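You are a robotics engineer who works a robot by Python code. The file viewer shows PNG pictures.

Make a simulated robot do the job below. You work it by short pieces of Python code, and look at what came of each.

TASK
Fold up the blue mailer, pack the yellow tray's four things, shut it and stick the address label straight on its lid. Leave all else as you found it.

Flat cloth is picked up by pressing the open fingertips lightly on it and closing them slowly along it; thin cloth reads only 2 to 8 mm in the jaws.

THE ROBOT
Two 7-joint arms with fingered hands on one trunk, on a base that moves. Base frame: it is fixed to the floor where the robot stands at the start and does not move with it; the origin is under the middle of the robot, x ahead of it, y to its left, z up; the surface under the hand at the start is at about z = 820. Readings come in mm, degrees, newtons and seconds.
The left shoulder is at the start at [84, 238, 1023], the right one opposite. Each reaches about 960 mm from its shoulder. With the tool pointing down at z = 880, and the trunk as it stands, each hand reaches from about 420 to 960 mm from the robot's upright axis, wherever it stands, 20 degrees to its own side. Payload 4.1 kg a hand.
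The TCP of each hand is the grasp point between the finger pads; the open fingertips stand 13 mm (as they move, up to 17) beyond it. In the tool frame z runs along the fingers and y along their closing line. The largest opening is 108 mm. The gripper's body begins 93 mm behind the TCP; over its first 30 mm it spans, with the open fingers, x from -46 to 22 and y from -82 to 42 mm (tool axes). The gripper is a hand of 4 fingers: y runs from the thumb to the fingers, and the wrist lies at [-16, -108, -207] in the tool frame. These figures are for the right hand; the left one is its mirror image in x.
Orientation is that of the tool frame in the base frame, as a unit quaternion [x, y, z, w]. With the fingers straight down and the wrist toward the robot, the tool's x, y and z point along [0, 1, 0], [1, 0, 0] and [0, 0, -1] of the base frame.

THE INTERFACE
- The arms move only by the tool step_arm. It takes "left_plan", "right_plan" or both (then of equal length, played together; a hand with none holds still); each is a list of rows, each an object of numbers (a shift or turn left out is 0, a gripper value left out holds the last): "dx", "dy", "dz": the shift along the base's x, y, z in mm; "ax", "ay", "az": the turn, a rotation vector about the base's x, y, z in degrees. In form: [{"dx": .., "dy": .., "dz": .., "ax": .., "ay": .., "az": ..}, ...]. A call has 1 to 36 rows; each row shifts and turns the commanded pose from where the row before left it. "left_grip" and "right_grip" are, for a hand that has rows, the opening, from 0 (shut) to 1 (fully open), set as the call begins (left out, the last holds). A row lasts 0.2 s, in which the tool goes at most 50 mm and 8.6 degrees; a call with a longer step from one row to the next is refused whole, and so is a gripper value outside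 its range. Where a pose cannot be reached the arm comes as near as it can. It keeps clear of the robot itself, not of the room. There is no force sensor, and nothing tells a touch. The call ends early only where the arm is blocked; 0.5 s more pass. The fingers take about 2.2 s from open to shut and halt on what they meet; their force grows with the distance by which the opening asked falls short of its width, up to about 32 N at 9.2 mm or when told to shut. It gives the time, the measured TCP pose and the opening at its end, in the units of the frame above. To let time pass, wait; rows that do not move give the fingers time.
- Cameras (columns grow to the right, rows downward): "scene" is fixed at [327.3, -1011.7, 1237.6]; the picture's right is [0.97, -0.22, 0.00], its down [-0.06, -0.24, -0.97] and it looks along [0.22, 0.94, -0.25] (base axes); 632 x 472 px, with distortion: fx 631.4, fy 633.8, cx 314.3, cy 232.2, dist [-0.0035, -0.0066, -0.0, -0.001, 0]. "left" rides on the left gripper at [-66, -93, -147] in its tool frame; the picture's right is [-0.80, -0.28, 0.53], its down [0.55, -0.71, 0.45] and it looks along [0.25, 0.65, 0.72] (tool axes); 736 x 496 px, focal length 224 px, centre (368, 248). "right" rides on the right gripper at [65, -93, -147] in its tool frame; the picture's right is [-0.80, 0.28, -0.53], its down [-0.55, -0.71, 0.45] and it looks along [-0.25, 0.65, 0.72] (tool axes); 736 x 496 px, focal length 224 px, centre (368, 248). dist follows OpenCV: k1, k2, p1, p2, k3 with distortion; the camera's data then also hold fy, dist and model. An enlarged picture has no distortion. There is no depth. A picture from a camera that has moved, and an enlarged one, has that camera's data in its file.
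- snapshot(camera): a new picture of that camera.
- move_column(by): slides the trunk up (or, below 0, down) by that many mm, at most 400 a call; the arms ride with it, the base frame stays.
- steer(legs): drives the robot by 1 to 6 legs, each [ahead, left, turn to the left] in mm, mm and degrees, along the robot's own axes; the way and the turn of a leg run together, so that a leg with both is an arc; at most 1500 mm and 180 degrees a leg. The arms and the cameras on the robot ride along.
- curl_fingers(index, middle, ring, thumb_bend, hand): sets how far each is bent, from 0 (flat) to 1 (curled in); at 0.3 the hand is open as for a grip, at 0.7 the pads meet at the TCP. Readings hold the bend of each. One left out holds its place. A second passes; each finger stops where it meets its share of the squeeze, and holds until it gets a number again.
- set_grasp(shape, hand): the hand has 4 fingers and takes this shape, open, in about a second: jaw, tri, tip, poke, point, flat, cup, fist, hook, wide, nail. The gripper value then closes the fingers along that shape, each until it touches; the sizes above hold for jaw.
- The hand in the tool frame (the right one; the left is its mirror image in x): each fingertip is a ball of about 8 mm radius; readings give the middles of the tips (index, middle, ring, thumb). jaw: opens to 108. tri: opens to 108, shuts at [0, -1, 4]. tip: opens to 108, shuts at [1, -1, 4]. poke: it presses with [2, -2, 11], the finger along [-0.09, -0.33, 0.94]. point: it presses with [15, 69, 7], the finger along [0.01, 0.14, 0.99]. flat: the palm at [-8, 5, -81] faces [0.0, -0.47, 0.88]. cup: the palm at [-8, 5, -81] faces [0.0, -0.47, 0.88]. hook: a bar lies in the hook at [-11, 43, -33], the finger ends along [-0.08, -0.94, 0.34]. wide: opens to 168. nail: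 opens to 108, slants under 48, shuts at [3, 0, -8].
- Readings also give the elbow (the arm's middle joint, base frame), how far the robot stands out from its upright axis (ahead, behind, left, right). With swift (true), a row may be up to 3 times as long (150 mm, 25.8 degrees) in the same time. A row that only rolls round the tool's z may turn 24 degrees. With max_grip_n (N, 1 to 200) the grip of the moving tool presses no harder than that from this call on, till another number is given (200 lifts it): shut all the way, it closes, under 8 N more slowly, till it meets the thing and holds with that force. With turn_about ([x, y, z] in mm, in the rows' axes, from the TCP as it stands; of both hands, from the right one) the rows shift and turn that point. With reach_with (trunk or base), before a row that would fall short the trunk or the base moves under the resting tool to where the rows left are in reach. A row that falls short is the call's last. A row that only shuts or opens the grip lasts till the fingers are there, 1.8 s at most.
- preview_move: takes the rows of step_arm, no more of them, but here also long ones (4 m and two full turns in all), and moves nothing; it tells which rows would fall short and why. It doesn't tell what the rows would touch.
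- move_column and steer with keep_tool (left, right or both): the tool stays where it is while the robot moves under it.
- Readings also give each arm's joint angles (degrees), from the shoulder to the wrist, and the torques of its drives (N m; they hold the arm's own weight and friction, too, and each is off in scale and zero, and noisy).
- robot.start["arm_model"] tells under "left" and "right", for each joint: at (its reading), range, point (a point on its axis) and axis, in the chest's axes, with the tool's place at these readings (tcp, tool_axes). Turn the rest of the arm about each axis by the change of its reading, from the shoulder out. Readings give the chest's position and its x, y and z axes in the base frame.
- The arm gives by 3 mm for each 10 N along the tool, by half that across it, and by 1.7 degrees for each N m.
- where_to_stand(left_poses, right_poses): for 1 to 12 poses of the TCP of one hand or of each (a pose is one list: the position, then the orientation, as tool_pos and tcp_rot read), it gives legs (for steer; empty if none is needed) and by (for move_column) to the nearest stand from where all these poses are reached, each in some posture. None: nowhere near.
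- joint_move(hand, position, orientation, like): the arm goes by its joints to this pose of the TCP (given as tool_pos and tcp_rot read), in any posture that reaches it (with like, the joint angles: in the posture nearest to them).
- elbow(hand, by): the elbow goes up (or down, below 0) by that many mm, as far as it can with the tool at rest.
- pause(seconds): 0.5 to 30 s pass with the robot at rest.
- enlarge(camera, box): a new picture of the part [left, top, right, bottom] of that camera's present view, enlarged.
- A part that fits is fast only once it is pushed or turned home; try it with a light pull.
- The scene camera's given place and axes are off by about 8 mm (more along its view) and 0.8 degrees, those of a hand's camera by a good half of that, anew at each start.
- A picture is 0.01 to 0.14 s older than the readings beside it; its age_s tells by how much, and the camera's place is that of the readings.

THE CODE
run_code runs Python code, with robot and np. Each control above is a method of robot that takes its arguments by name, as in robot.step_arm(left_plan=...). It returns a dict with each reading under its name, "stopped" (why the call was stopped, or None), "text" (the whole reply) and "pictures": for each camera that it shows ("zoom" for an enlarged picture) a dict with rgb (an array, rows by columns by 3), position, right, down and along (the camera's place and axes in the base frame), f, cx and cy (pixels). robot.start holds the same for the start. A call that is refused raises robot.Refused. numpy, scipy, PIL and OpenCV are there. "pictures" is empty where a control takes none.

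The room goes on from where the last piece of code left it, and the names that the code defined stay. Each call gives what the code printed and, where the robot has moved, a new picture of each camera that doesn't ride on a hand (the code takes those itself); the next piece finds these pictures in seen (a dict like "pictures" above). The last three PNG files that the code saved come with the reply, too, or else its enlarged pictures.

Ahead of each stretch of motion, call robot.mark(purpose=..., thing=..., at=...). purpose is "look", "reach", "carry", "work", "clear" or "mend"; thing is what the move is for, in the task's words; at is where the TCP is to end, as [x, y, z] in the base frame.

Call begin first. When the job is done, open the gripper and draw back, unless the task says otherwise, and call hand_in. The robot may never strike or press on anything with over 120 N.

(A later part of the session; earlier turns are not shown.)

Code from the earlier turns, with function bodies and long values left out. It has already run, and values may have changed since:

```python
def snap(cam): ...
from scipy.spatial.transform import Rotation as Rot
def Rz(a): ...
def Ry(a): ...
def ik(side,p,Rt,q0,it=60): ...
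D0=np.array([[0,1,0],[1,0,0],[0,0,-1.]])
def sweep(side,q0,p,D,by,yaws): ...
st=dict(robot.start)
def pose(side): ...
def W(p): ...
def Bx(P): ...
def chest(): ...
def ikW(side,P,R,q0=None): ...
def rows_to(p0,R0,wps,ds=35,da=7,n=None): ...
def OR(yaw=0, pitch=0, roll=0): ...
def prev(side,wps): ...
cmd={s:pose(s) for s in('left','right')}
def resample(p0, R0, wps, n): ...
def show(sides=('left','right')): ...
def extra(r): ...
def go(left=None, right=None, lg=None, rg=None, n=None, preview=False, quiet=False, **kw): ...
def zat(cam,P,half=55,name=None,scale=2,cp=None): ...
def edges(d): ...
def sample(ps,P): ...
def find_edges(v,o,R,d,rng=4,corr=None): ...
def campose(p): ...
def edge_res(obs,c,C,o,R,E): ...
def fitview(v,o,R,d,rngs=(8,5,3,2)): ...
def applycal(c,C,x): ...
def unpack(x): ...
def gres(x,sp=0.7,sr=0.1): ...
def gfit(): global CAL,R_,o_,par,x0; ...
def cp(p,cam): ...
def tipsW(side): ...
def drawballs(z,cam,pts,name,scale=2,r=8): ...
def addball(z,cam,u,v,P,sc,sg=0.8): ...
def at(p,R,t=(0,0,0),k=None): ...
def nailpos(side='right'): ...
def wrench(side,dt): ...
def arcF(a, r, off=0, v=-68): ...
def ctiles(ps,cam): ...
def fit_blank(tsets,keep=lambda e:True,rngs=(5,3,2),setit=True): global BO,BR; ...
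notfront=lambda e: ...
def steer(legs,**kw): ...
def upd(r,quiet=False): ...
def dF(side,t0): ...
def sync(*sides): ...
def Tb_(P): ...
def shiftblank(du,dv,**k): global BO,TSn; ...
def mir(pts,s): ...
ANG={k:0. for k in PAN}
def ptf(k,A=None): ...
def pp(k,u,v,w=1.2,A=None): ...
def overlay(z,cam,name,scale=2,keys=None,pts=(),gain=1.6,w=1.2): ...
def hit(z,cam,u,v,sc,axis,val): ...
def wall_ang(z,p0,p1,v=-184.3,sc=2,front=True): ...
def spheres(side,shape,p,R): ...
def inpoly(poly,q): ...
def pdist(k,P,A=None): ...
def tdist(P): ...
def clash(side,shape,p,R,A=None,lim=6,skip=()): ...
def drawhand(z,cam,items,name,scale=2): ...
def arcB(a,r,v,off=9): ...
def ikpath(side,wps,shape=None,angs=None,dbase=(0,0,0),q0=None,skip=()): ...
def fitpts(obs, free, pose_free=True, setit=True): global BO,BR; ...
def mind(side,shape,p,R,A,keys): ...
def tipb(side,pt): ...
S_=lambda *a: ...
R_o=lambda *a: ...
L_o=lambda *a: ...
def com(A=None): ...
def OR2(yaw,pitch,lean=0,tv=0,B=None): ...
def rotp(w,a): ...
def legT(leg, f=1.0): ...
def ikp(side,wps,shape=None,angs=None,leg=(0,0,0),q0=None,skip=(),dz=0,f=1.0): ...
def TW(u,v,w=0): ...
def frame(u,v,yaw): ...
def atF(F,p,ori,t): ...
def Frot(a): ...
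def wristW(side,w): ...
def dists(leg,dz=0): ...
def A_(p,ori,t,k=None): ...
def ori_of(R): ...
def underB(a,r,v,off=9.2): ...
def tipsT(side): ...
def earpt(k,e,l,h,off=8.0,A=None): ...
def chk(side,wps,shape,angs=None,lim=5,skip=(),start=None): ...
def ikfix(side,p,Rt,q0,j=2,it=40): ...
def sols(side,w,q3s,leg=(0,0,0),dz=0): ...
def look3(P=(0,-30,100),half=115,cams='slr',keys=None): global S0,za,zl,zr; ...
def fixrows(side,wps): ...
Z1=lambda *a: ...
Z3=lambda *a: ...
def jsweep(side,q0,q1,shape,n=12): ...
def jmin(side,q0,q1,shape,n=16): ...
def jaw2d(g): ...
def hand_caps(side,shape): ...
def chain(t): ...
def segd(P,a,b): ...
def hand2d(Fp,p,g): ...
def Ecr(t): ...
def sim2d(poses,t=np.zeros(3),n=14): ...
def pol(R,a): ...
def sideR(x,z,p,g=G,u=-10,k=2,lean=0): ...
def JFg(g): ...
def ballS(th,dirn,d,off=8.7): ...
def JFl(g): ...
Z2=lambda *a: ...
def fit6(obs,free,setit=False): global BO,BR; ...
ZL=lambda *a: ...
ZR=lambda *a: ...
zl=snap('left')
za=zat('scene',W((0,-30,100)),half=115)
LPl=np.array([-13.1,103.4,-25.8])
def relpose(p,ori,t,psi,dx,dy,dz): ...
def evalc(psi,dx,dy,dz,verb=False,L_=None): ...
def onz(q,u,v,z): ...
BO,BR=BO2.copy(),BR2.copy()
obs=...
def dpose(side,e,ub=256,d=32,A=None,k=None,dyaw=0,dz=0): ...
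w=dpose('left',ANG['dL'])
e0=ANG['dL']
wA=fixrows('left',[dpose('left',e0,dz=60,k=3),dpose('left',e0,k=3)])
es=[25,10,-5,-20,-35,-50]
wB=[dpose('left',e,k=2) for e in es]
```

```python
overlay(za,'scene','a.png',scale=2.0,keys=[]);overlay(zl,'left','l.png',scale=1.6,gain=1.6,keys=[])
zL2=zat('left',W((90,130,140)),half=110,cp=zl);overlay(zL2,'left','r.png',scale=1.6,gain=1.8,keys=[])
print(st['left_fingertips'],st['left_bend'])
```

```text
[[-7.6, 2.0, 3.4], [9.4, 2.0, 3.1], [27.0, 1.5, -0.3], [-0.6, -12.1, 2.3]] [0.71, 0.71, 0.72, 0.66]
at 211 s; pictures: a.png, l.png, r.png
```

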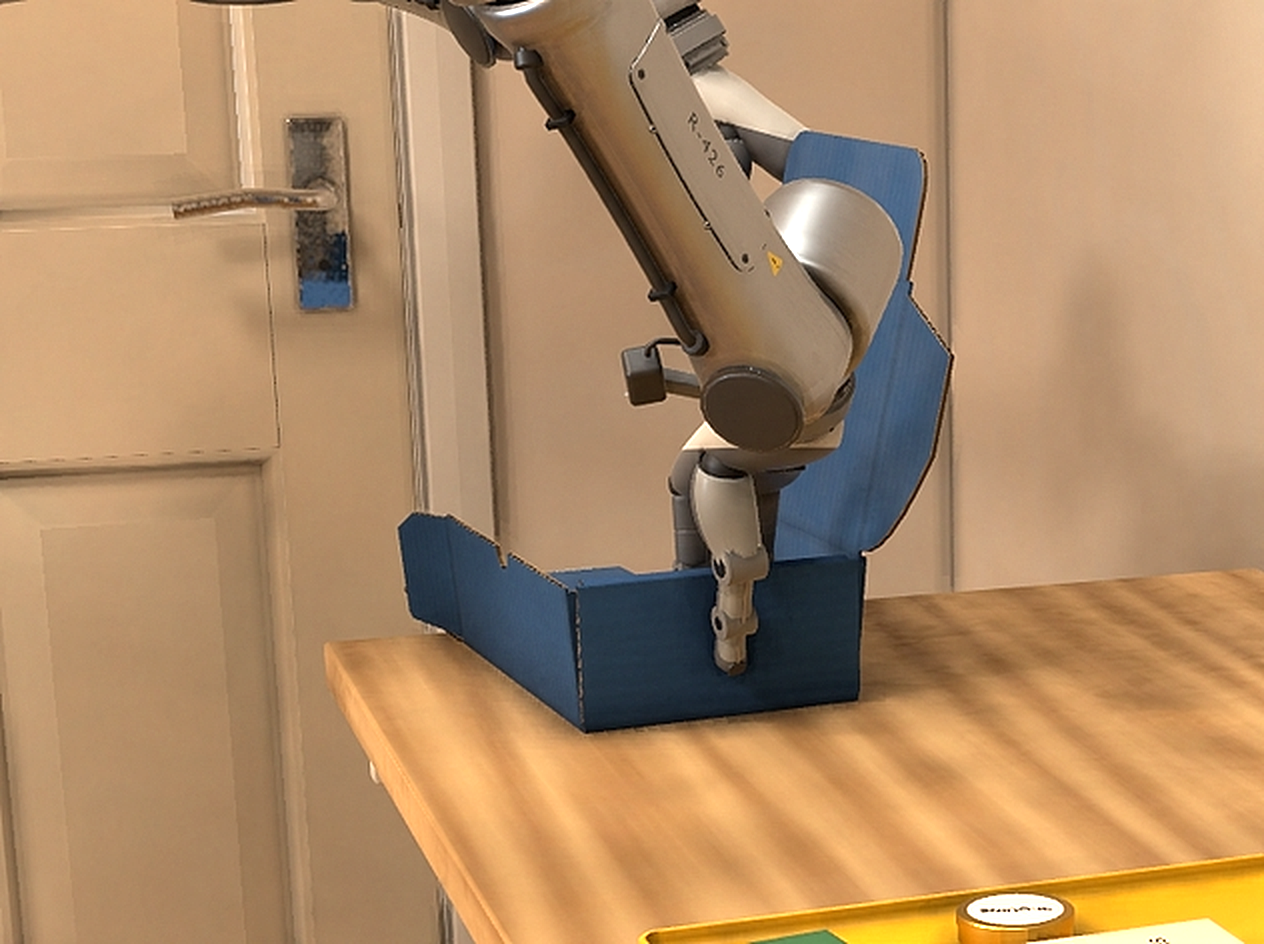

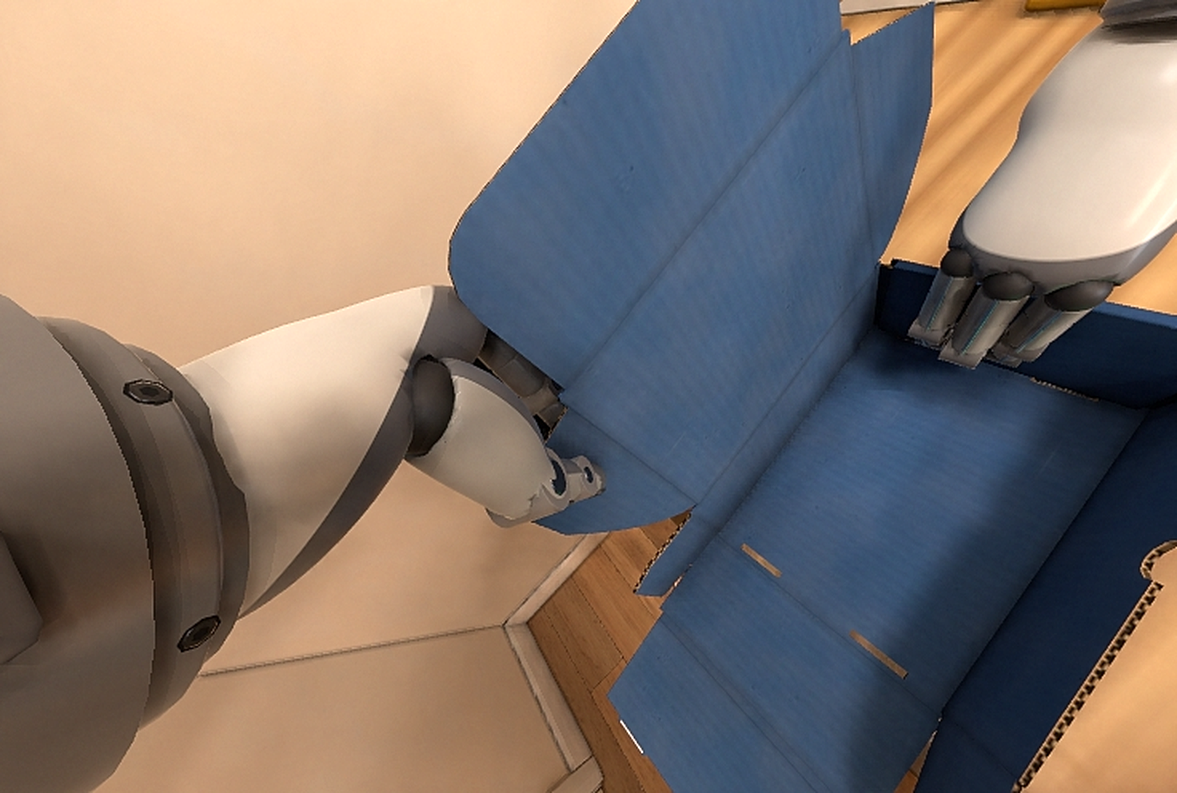

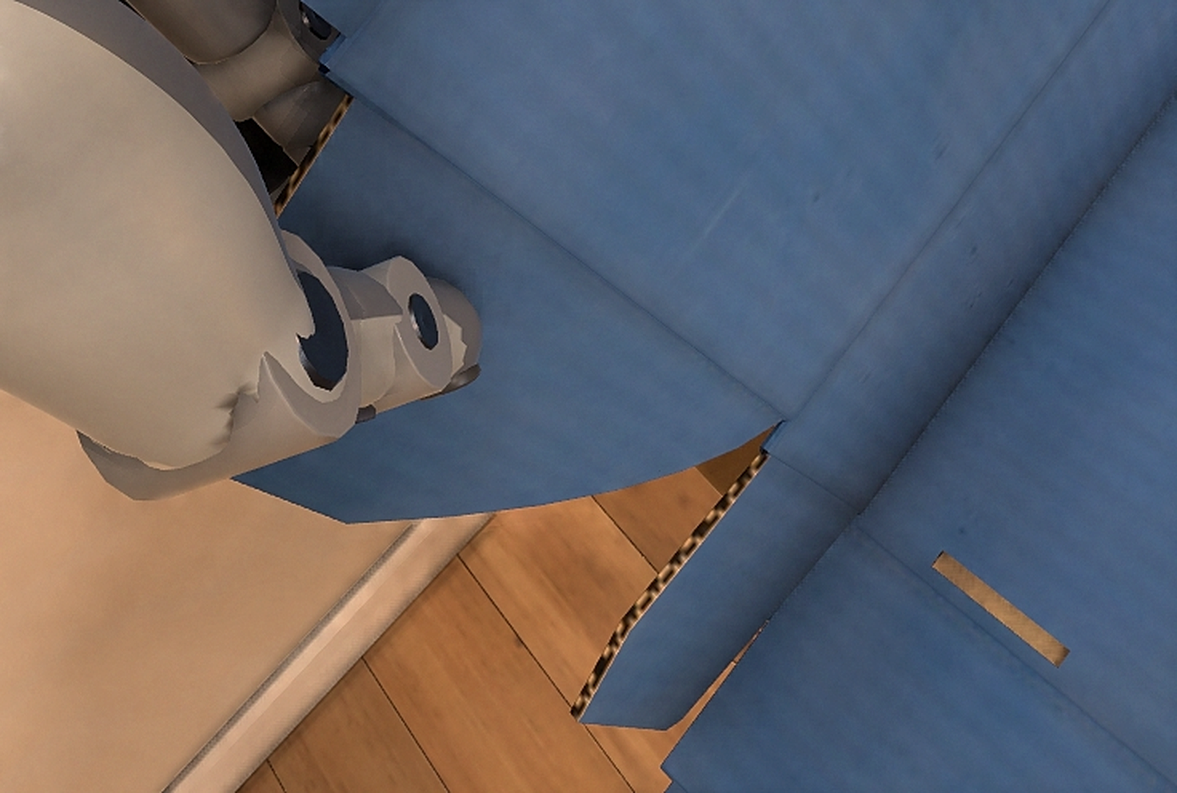

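```python
obs=[S_(585,732,'SR',-77.5,-116,0),S_(859,699,'SR',77.5,-116,0),S_(866,556,'B',153,-113,0),S_(567,591,'F',-153,-113,0),S_(450,516,'F',-153,113,0),S_(953,355,'dR',271.8,-171.9,1),S_(398,528,'eFL',-135.2,184.3,1),S_(411,616,'eFL',-81,183,1),S_(912,283,'lid',302,-105,0),S_(917,150,'T',373,-80,1),
ZL(938,558,'base',55,109,2.4),ZL(1065,659,'base',25,109,2.4),ZL(661,768,'SL',77.5,193,2),ZL(348,523,'dL',219,171.9,2),ZL(349,96,'dL',295.7,104.9,1.2),ZL(320,69,'lid',302,105,1.2),ZL(576,716,'eBL',135.2,184.3,1.2),ZL(667,729,'eBL',81,183,2),ZL(765,452,'B',151,112.8,1.2),
L_o(850,634,'base',-25,109,2.4),L_o(905,675,'base',-55,109,2.4),L_o(608,695,'IL',70.5,273.8,2),L_o(934,3,'dR',271.8,-171.9,1.2),L_o(846,30,'lid',302,-105,1.2)]
fit6(obs,['B','lid','F','dL','dR','eFL','eBL','T','SL'],True)
z=zat('left',W((-42,-108,3)),half=45,cp=zl);overlay(z,'left','l.png',scale=1.6,gain=3.0,keys=[],pts=[W(x) for x in((-25,-106.7,2.4),(-55,-106.7,2.4),(-25,-111.3,2.4),(-55,-111.3,2.4))])
show()
```

```text
shift [-6.7  2.4  3.5] roll,pitch,dz [-0.  -0.3 -0. ] {'B': 84.5, 'lid': -7.8, 'F': 86.9, 'dL': -19.2, 'dR': -0.3, 'eFL': -12.1, 'eBL': -3.9, 'T': 0.6, 'SL': -1.4} res [0.7 0.8 1.2 1.1 0.6 0.2 0.4 0.4 0.8 1.3 0.9 0.6 0.1 0.3 0.4 0.2 0.5 0.5
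 0.7 0.4 0.8 0.2 0.5 0.9]
left box [118.  122.5 179.7] err [-1.1 -2.9  0.8] [-0.3  0.2 -0.2] w 0.1 q [89, 45, -81, 102, 68, -64, 64]
   tips [[116.4, 114.8, 176.4], [123.2, 130.4, 176.0], [130.2, 146.7, 178.7], [106.5, 126.9, 178.7]]
right box [   4.2 -115.6   37.7] err [0.6 3.9 6.7] [0.7 0.2 0.7] w 8.9 q [102, 55, -144, 91, 10, 37, 58]
   tips [[-1.5, -104.1, 33.7], [13.8, -103.3, 34.4], [31.5, -104.1, 38.1], [3.0, -123.8, 35.8]]
at 211 s; pictures: l.png
```

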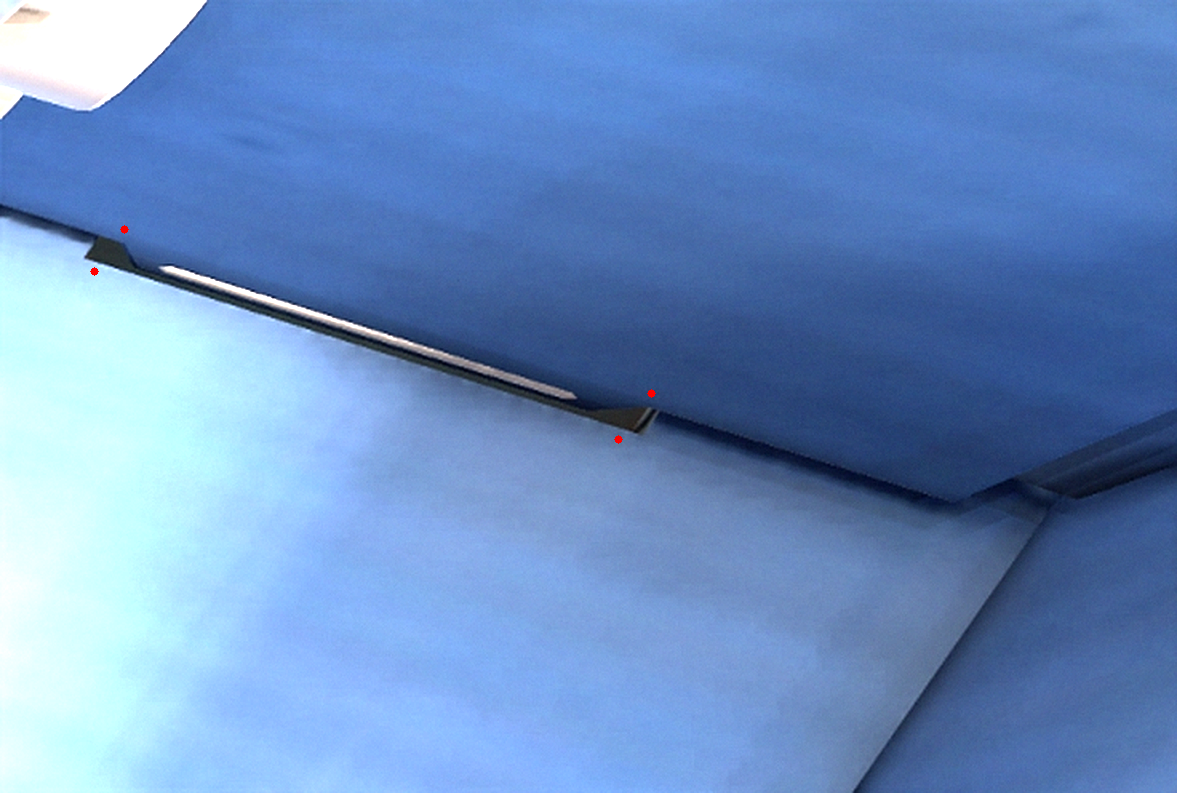

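```python
def about(w,P0,ax,deg,k=None):
    Rr=Rot.from_rotvec(np.radians(deg)*np.asarray(ax)/np.linalg.norm(ax)).as_matrix()
    o=(P0+Rr@(w[0]-P0),Rr@w[1]);return o if k is None else o+(k,)
H0=W(pp('lid',200,104.9,1.2));H1=W(pp('lid',300,104.9,1.2));ax=H1-H0
pm=pose('left')[0];w0=(pm+BR@np.array([0,-1.0,-0.8]),cmd['left'][1])
wB2=[about(w0,H0,ax,-d,2) for d in (14,29)]
for w in wB2: print(Bx(w[0]).round(1),ori_of(w[1]))
chk('left',wB2,0.02,[dict(dL=-33),dict(dL=-48)],skip=('dL',))
go(left=wB2);ANG['dL']=-48;show(('right',))
look3((0,20,120),130,'sl')
```

```text
[121.6 118.6 178. ] -37.519344101765846
[124.6 114.6 177.3] -52.24948457363132
0 [122 119 178] wr 575 palm/T:-1
1 [125 115 177] wr 596 palm/T:-3
  >> left joints allow a turn about the tool's z of: [70.0, -150.0]
left box [122.7 112.1 180. ] err [-1.9 -2.5  2.7] [-0.   0.3 -0.2] w 0.1 q [86, 46, -75, 95, 88, -52, 24]
   tips [[117.6, 105.7, 177.6], [130.4, 117.6, 176.9], [143.0, 128.9, 176.5], [114.6, 121.2, 178.2]]
right box [   3.7 -116.1   35.8] err [0.2 3.4 4.8] [0.7 0.1 0.4] w 8.7 q [102, 55, -144, 91, 10, 37, 58]
   tips [[-7.3, -104.7, 31.5], [13.5, -103.8, 32.5], [31.1, -104.7, 36.3], [2.5, -124.3, 33.9]]
at 212 s; pictures: scene, a.png, l.png
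```

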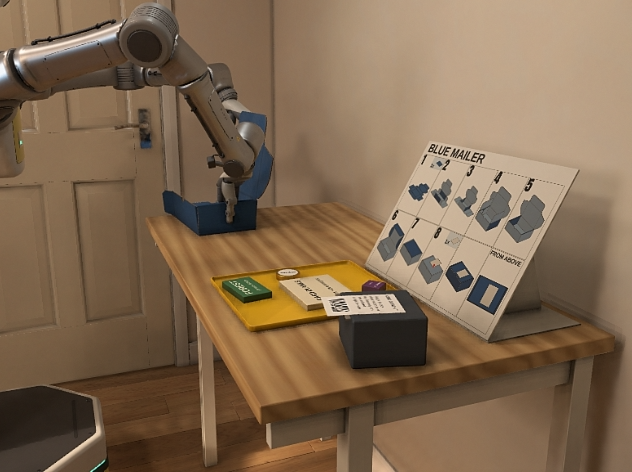

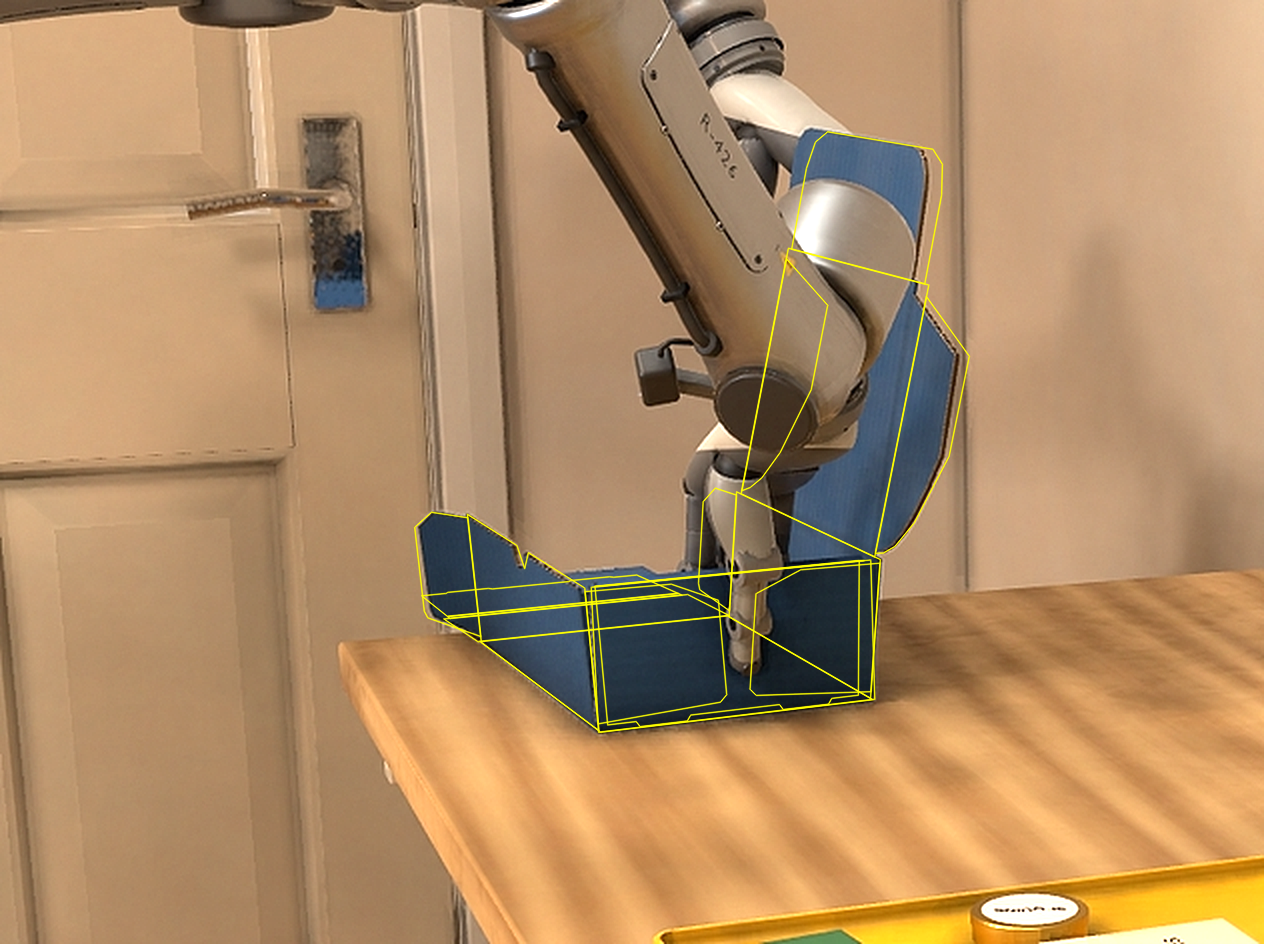

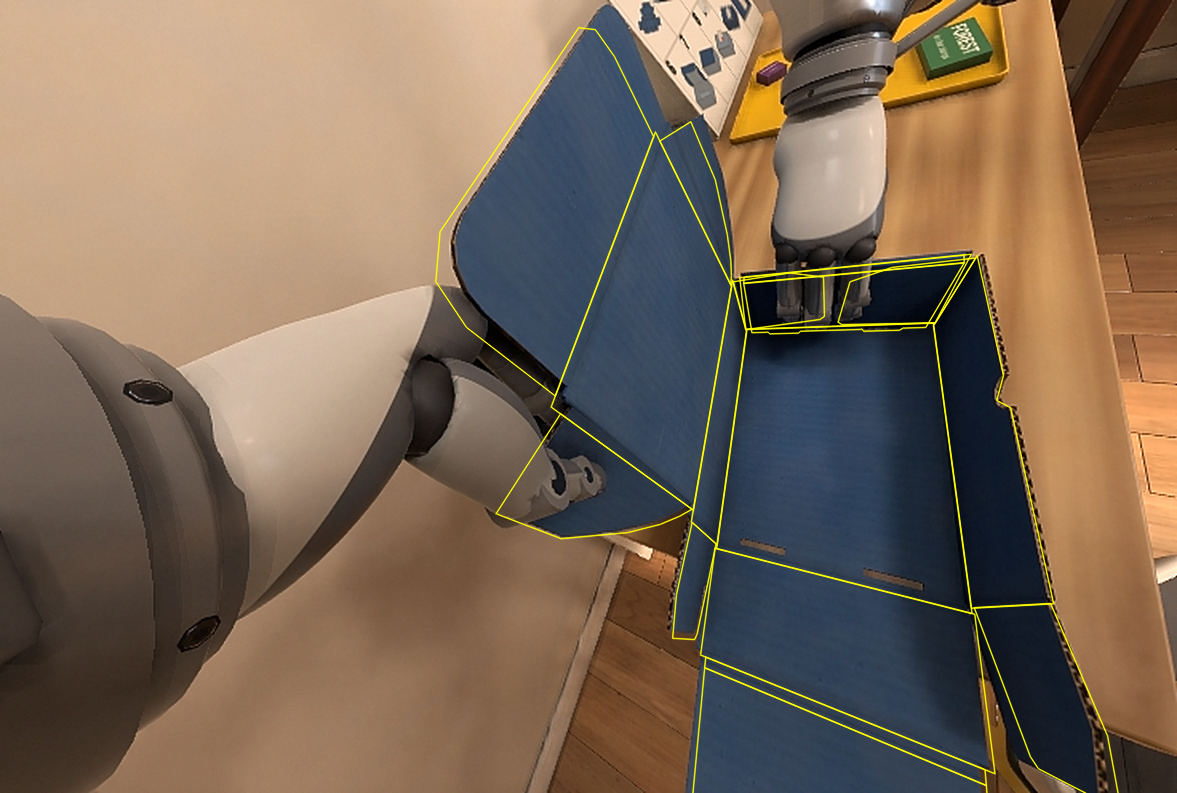

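```python
ANG.update(lid=-6,dL=5,SL=0,T=1)
Rl=cmd['left'][1]
wRel=fixrows('left',[(W((112,128,178)),Rl,3),(W((106,150,178)),Rl,2),(W((112,215,170)),OR2(-62,0,0),3),A_((102,218,52),(-98,0,0),LPl,6)])
chk('left',wRel,0.45,[dict(dL=-15),dict(dL=5)],skip=('dL',))
def eL(k,e,yaw,pitch,l=55,h=30,off=8,kk=2,lean=0): return A_(earpt(k,e,l,h,off),(yaw,pitch,lean),LPl,kk)
EB=[(-4,-98,0,16),(20,-95,0,8),(45,-88,0,8),(70,-78,0,8),(95,-68,0,8),(120,-60,0,8),(145,-54,0,8),(170,-50,0,8)]
wEB=[eL('eBL',e,y,p,off=o) for e,y,p,o in EB]
chk('left',wEB,'long',[dict(eBL=e) for e,*_ in EB],start=wRel[-1][:2])
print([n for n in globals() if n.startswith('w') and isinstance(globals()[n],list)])
```

```text
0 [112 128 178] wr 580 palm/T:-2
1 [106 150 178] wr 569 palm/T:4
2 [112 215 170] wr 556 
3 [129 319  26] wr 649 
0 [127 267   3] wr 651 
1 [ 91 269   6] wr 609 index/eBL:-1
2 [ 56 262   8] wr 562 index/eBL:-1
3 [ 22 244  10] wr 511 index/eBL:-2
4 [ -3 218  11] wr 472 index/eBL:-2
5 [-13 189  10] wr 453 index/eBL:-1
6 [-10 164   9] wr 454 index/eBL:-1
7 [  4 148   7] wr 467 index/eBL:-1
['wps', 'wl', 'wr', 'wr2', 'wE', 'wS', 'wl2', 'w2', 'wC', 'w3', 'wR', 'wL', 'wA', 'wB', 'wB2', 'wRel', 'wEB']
at 212 s; pictures: none, as the robot has not moved
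```

```python
robot.mark(purpose='clear',thing='blue mailer: left dust flap',at=wRel[2][0].tolist())
go(left=[(cmd['left'][0],Rl,2)]+wRel,lg=0.45)
robot.mark(purpose='reach',thing='blue mailer: back left ear',at=wEB[0][0].tolist())
upd(robot.set_grasp(shape='flat',hand='left'));upd(robot.curl_fingers(middle=1,ring=1,hand='left'));show()
print(st['left_fingertips'])
look3((0,60,100),130,'slr')
```

```text
>> left joints allow a turn about the tool's z of: [120.0, -210.0]
left box [130.3 317.4  28.1] err [ 0.9 -1.2  1.9] [ 0.   0.  -0.2] w 48.5 q [66, 52, -65, 77, 116, -67, -65]
   tips [[116.6, 286.7, 23.0], [136.0, 283.7, 24.0], [152.8, 281.9, 28.2], [138.4, 349.9, 24.4]]
left box [130.3 317.4  28.1] err [ 0.9 -1.2  1.9] [ 0.   0.  -0.2] w 33.0 q [66, 52, -65, 77, 116, -67, -65]
   tips [[104.2, 218.8, 50.9], [131.8, 245.1, 20.6], [158.5, 246.2, 28.2], [108.9, 266.6, 58.6]]
right box [   3.6 -116.5   35.3] err [0.1 3.  4.3] [0.5 0.  0.3] w 8.2 q [102, 55, -144, 92, 10, 37, 58]
   tips [[-11.2, -107.3, 31.7], [12.9, -104.5, 32.7], [30.5, -103.9, 36.5], [2.1, -124.7, 32.5]]
[[-11.8, 101.3, -22.8], [11.8, 71.3, 7.5], [38.1, 66.4, -0.1], [-13.9, 53.3, -30.5]]
at 220 s; pictures: scene, a.png, r.png, l.png
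```

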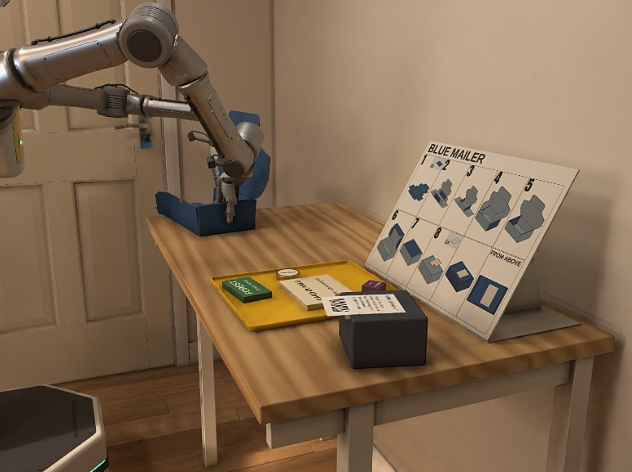

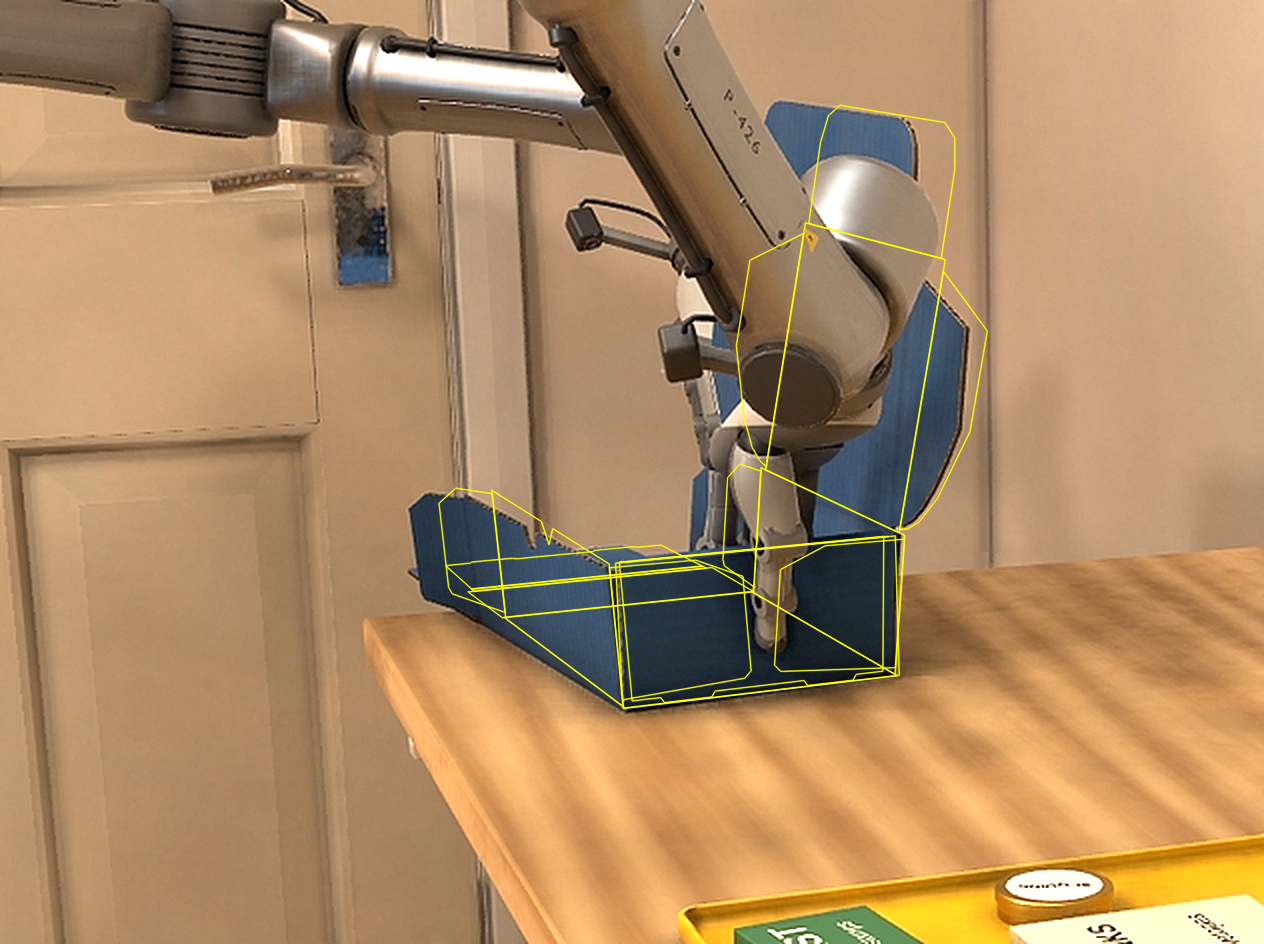

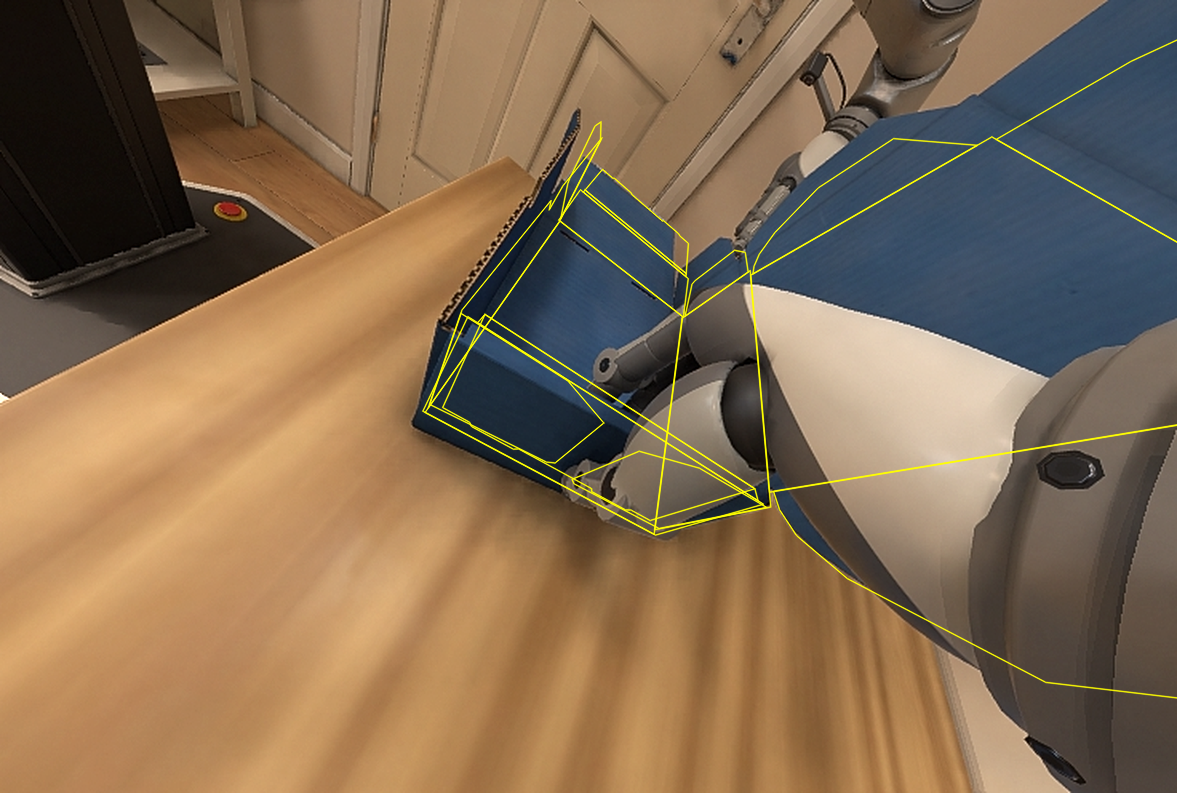

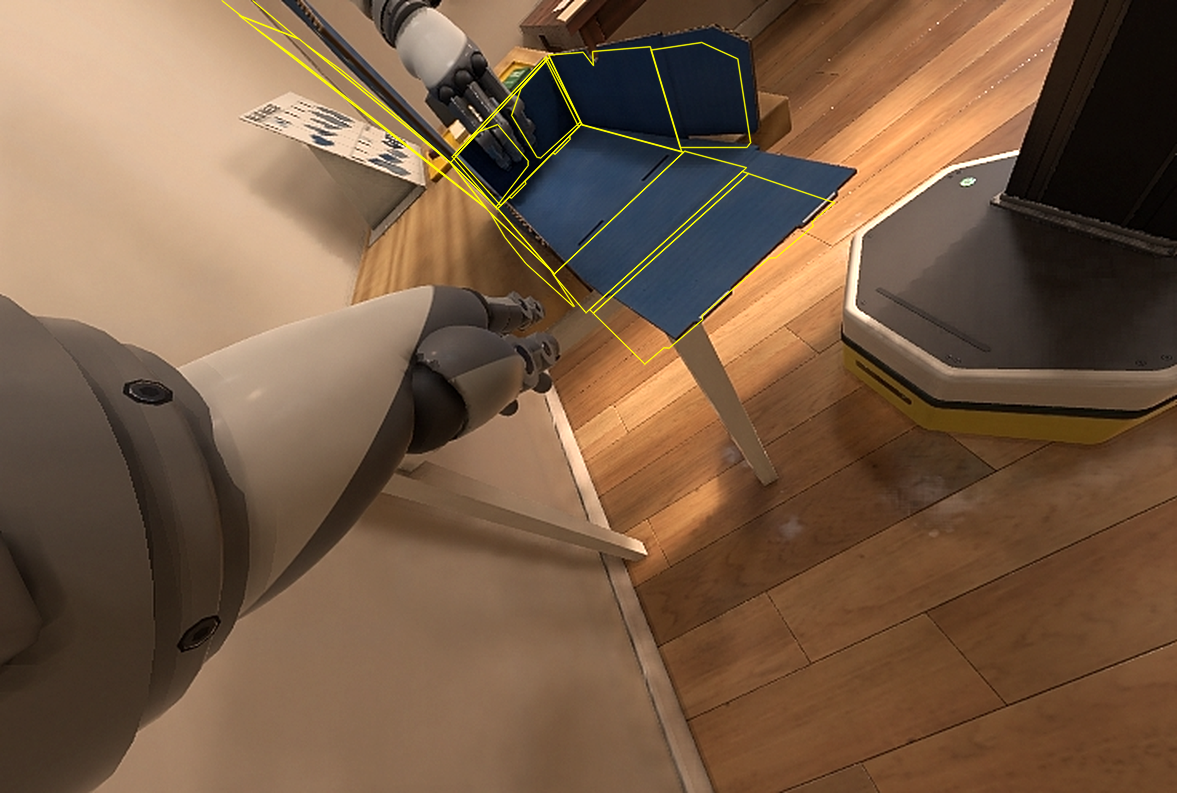

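```python
zl=snap('left');overlay(zl,'left','l.png',scale=1.6,gain=1.6,keys=[])
zr=snap('right');zR2=zat('right',W((20,110,100)),half=150,cp=zr);overlay(zR2,'right','r.png',scale=1.6,gain=1.8,keys=[])
overlay(za,'scene','a.png',scale=2.0,keys=[])
```

```text
at 220 s; pictures: l.png, r.png, a.png
```

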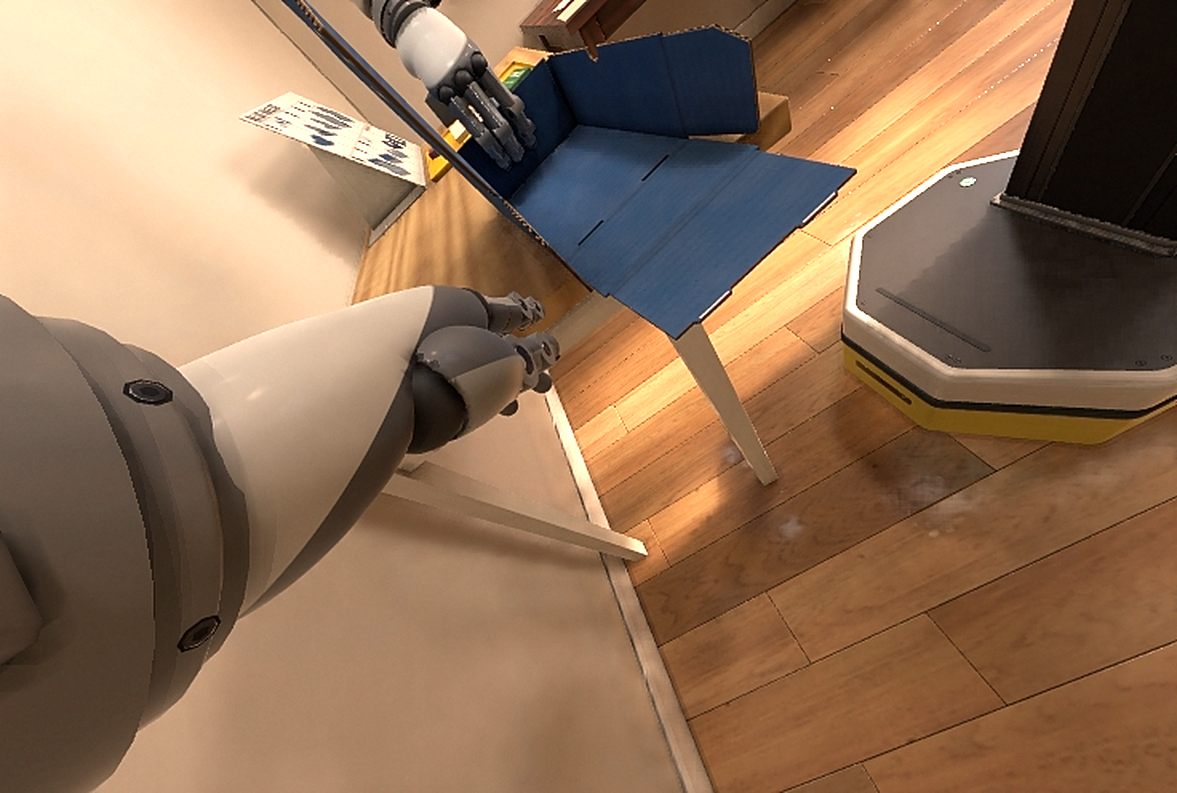

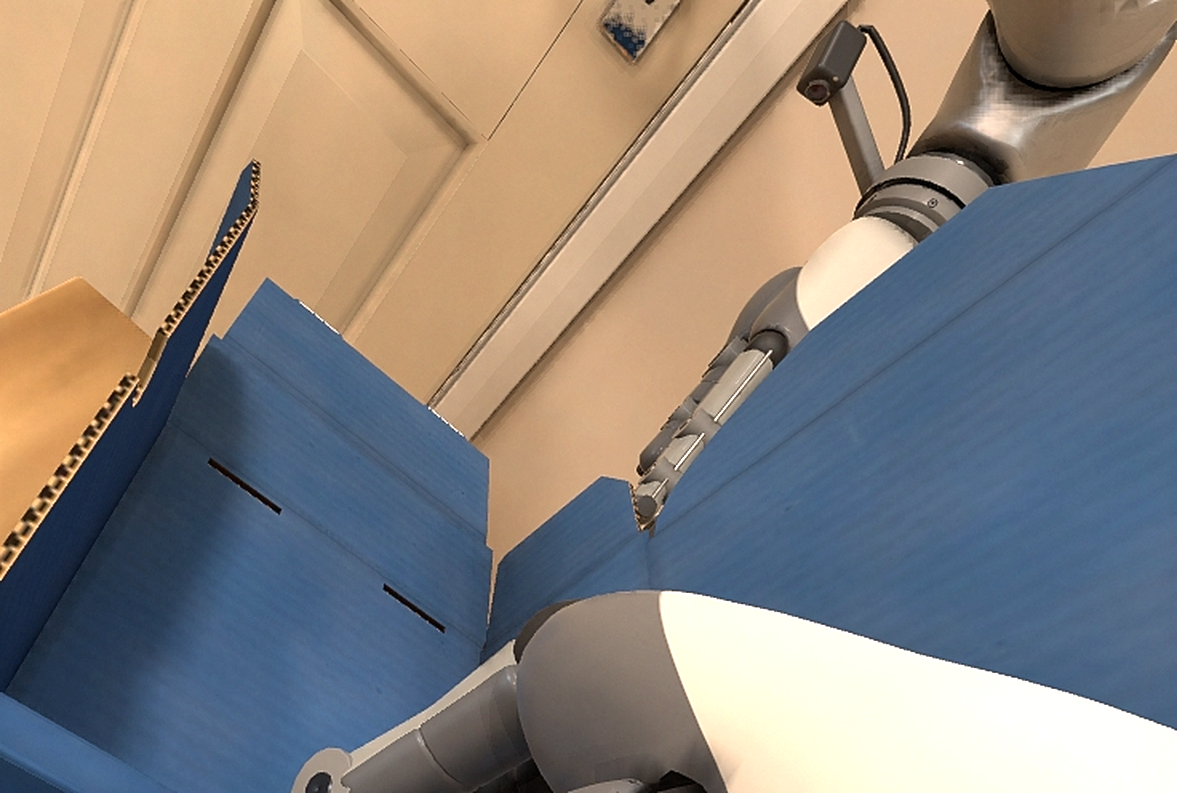

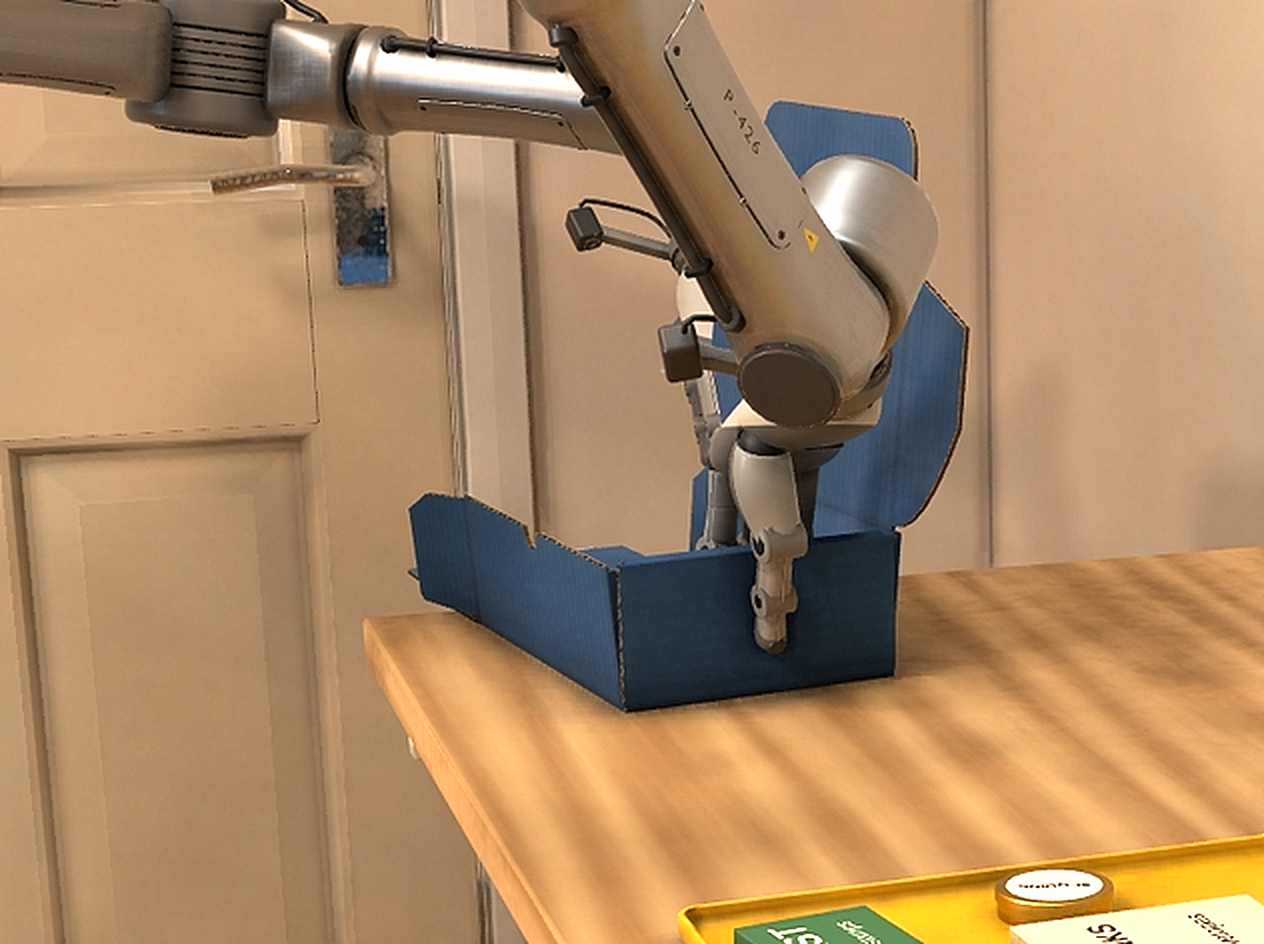

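```python
obs=[S_(626,711,'SR',-77.5,-116,0),S_(893,675,'SR',77.5,-116,0),S_(900,533,'B',153,-113,0),S_(609,569,'F',-153,-113,0),S_(465,497,'F',-153,113,0),S_(967,330,'dR',271.8,-171.9,1),S_(409,509,'eFL',-135.2,184.3,1),S_(422,597,'eFL',-81,183,1),S_(903,119,'T',373,-80,1),S_(408,572,'IL',-70.5,273.8,1),
ZR(210,462,'base',-55,109,2.4),ZR(280,511,'base',-25,109,2.4),ZR(385,587,'base',25,109,2.4),ZR(444,629,'base',55,109,2.4),ZR(268,278,'IL',-70.5,273.8,2),ZR(489,459,'IL',70.5,273.8,2),ZR(989,186,'dL',271.8,171.9,2),ZR(601,476,'eBL',135.2,184.3,2),ZR(255,161,'eFL',-135.2,184.3,1),
L_o(857,171,'IL',-70.5,273.8,2),L_o(676,339,'IL',70.5,273.8,2),L_o(668,156,'base',-55,109,2.4),L_o(643,179,'base',-25,109,2.4),L_o(603,221,'base',25,109,2.4),L_o(579,244,'base',55,109,2.4),L_o(752,41,'eFL',-135.2,184.3,1),L_o(548,246,'eBL',135.2,184.3,1)]
fit6(obs,['B','lid','F','dL','dR','eFL','eBL','T','SL'],True)
print('box in table',Tb_(BO),np.degrees(np.arctan2(BR[1,0],BR[0,0]))-9.15);show();print(ori_of(pose('right')[1]),st['right_fingertips'])
look3((0,60,100),130,'lr')
```

```text
shift [-7.9 -2.   3.4] roll,pitch,dz [ 0.  -0.  -0.5] {'B': 85.3, 'lid': -2.5, 'F': 86.5, 'dL': -3.7, 'dR': 1.2, 'eFL': -11.5, 'eBL': -4.4, 'T': 3.3, 'SL': -0.1} res [0.6 1.5 1.1 0.9 1.  1.  1.1 0.5 0.3 1.1 0.9 0.5 0.7 0.7 0.1 0.2 0.8 0.2
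 2.5 0.9 0.1 0.8 0.4 0.6 0.4 1.8 0.3]
box in table [-31.93158522 170.69873147   0.        ] 9.202477134670337
left box [156.9 310.7  28.1] err [ 0.8 -1.2  1.9] [ 0.   0.  -0.2] w 33.0 q [66, 52, -65, 77, 116, -67, -65]
   tips [[125.0, 213.8, 50.9], [154.1, 238.4, 20.6], [180.9, 238.0, 28.2], [132.5, 261.2, 58.6]]
right box [   4.7 -115.    35.3] err [0.2 3.  4.3] [ 0.5 -0.   0.3] w 8.2 q [102, 55, -144, 92, 10, 37, 58]
   tips [[-9.5, -104.9, 31.7], [14.6, -103.5, 32.7], [32.3, -104.0, 36.5], [2.7, -123.0, 32.5]]
83.12590228501003 [[15.3, 8.3, 3.5], [-8.5, 12.6, 2.5], [-26.1, 14.2, -1.3], [1.0, -8.2, 2.9]]
at 220 s; pictures: r.png, l.png
```

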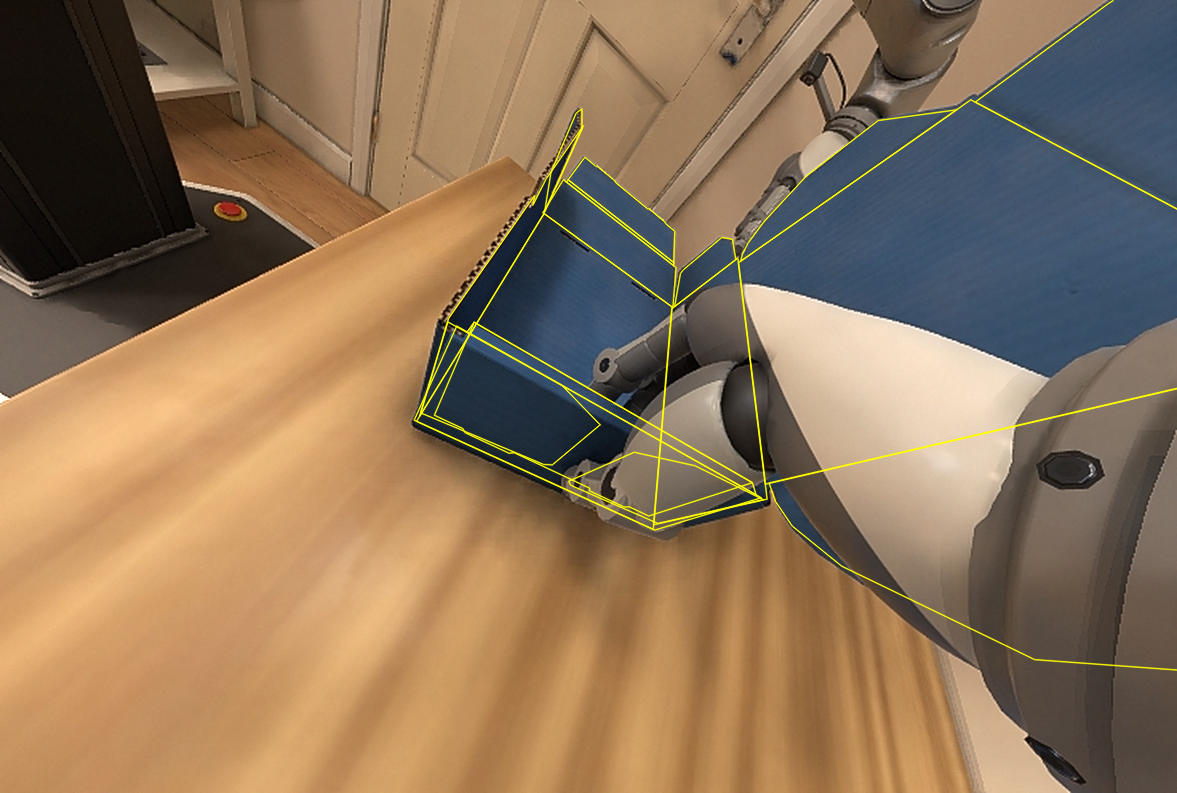

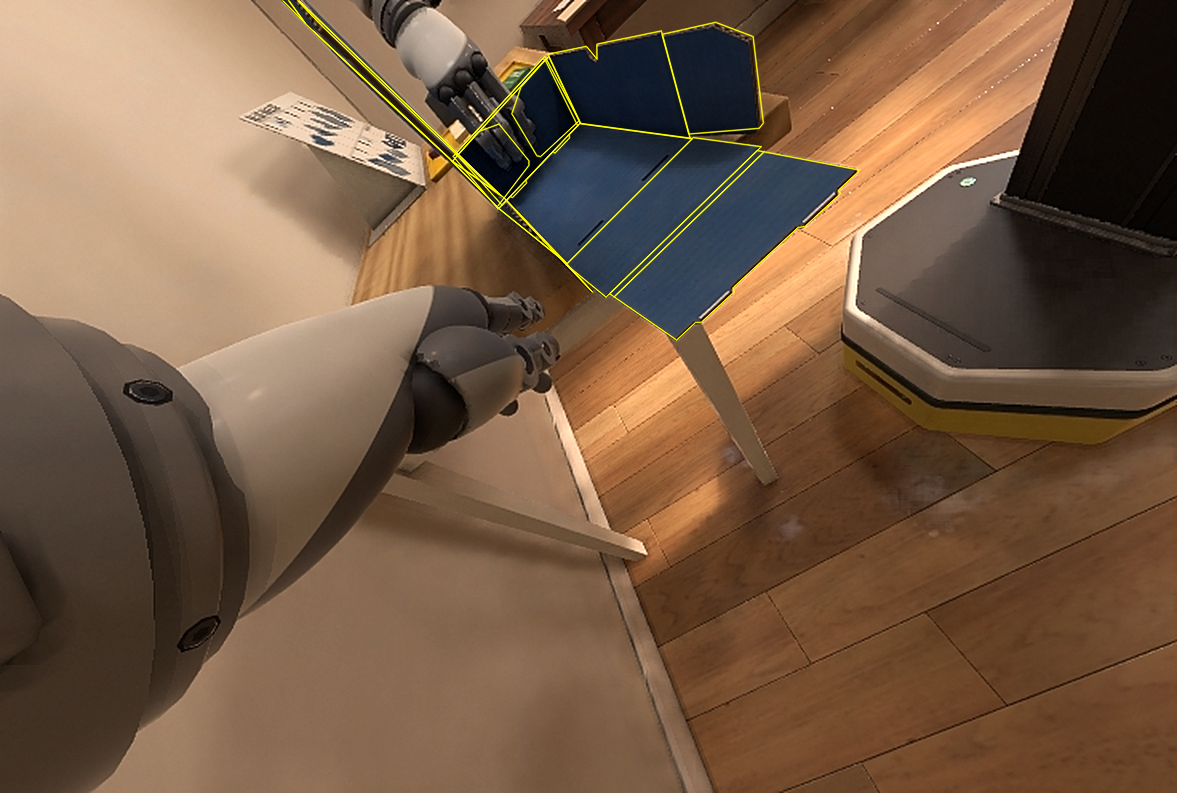

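```python
EB=[(-4,-98,0,15),(20,-95,0,8),(45,-88,0,8),(70,-78,0,8),(95,-68,0,8),(120,-60,0,8),(145,-55,0,8),(170,-52,0,8)]
wEB=fixrows('left',[eL('eBL',e,y,p,off=o) for e,y,p,o in EB])
chk('left',wEB,'long',[dict(eBL=e) for e,*_ in EB])
go(left=wEB,preview=True);ikp('left',wEB)
```

```text
0 [126 267   4] wr 620 
1 [ 91 269   6] wr 579 index/eBL:-1
2 [ 56 262   8] wr 533 index/eBL:-1
3 [ 22 244   9] wr 483 index/eBL:-2
4 [ -3 218  10] wr 447 index/eBL:-2
5 [-14 189  10] wr 432 index/eBL:-1
6 [ -9 165   9] wr 437 index/eBL:-1
7 [  7 150   7] wr 454 index/eBL:-1
every row is in reach
left fingertips at the last pose, as now bent (base frame): [[453.0, 773.0, 852.0], [442.0, 809.0, 822.0], [452.0, 834.0, 829.0], [413.0, 797.0, 859.0]]
[126 267   4] [ 54  46 -49  85  97 -70 -51] e 0.0 mg 45 elbT [-242.  720.  227.] 
[ 91 269   6] [ 50  50 -49  96  94 -66 -42] e 0.0 mg 48 elbT [-266.  747.  222.] 
[ 56 262   8] [ 48  54 -51 107  86 -59 -27] e 0.0 mg 37 elbT [-286.  769.  225.] 
[ 22 244   9] [ 46  57 -56 118  72 -54  -5] e 0.0 mg 26 elbT [-299.  781.  224.] 
[ -3 218  10] [ 45  55 -60 124  56 -55  17] e 0.0 mg 20 elbT [-298.  774.  213.] 
[-14 189  10] [ 47  51 -64 126  44 -59  33] e 0.0 mg 18 elbT [-285.  755.  201.] 
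[ -9 165   9] [ 49  47 -66 124  39 -62  41] e 0.0 mg 20 elbT [-269.  733.  195.] 
[  7 150   7] [ 50  45 -67 120  38 -63  44] e 0.0 mg 24 elbT [-256.  717.  193.]
at 220 s; pictures: scene
```

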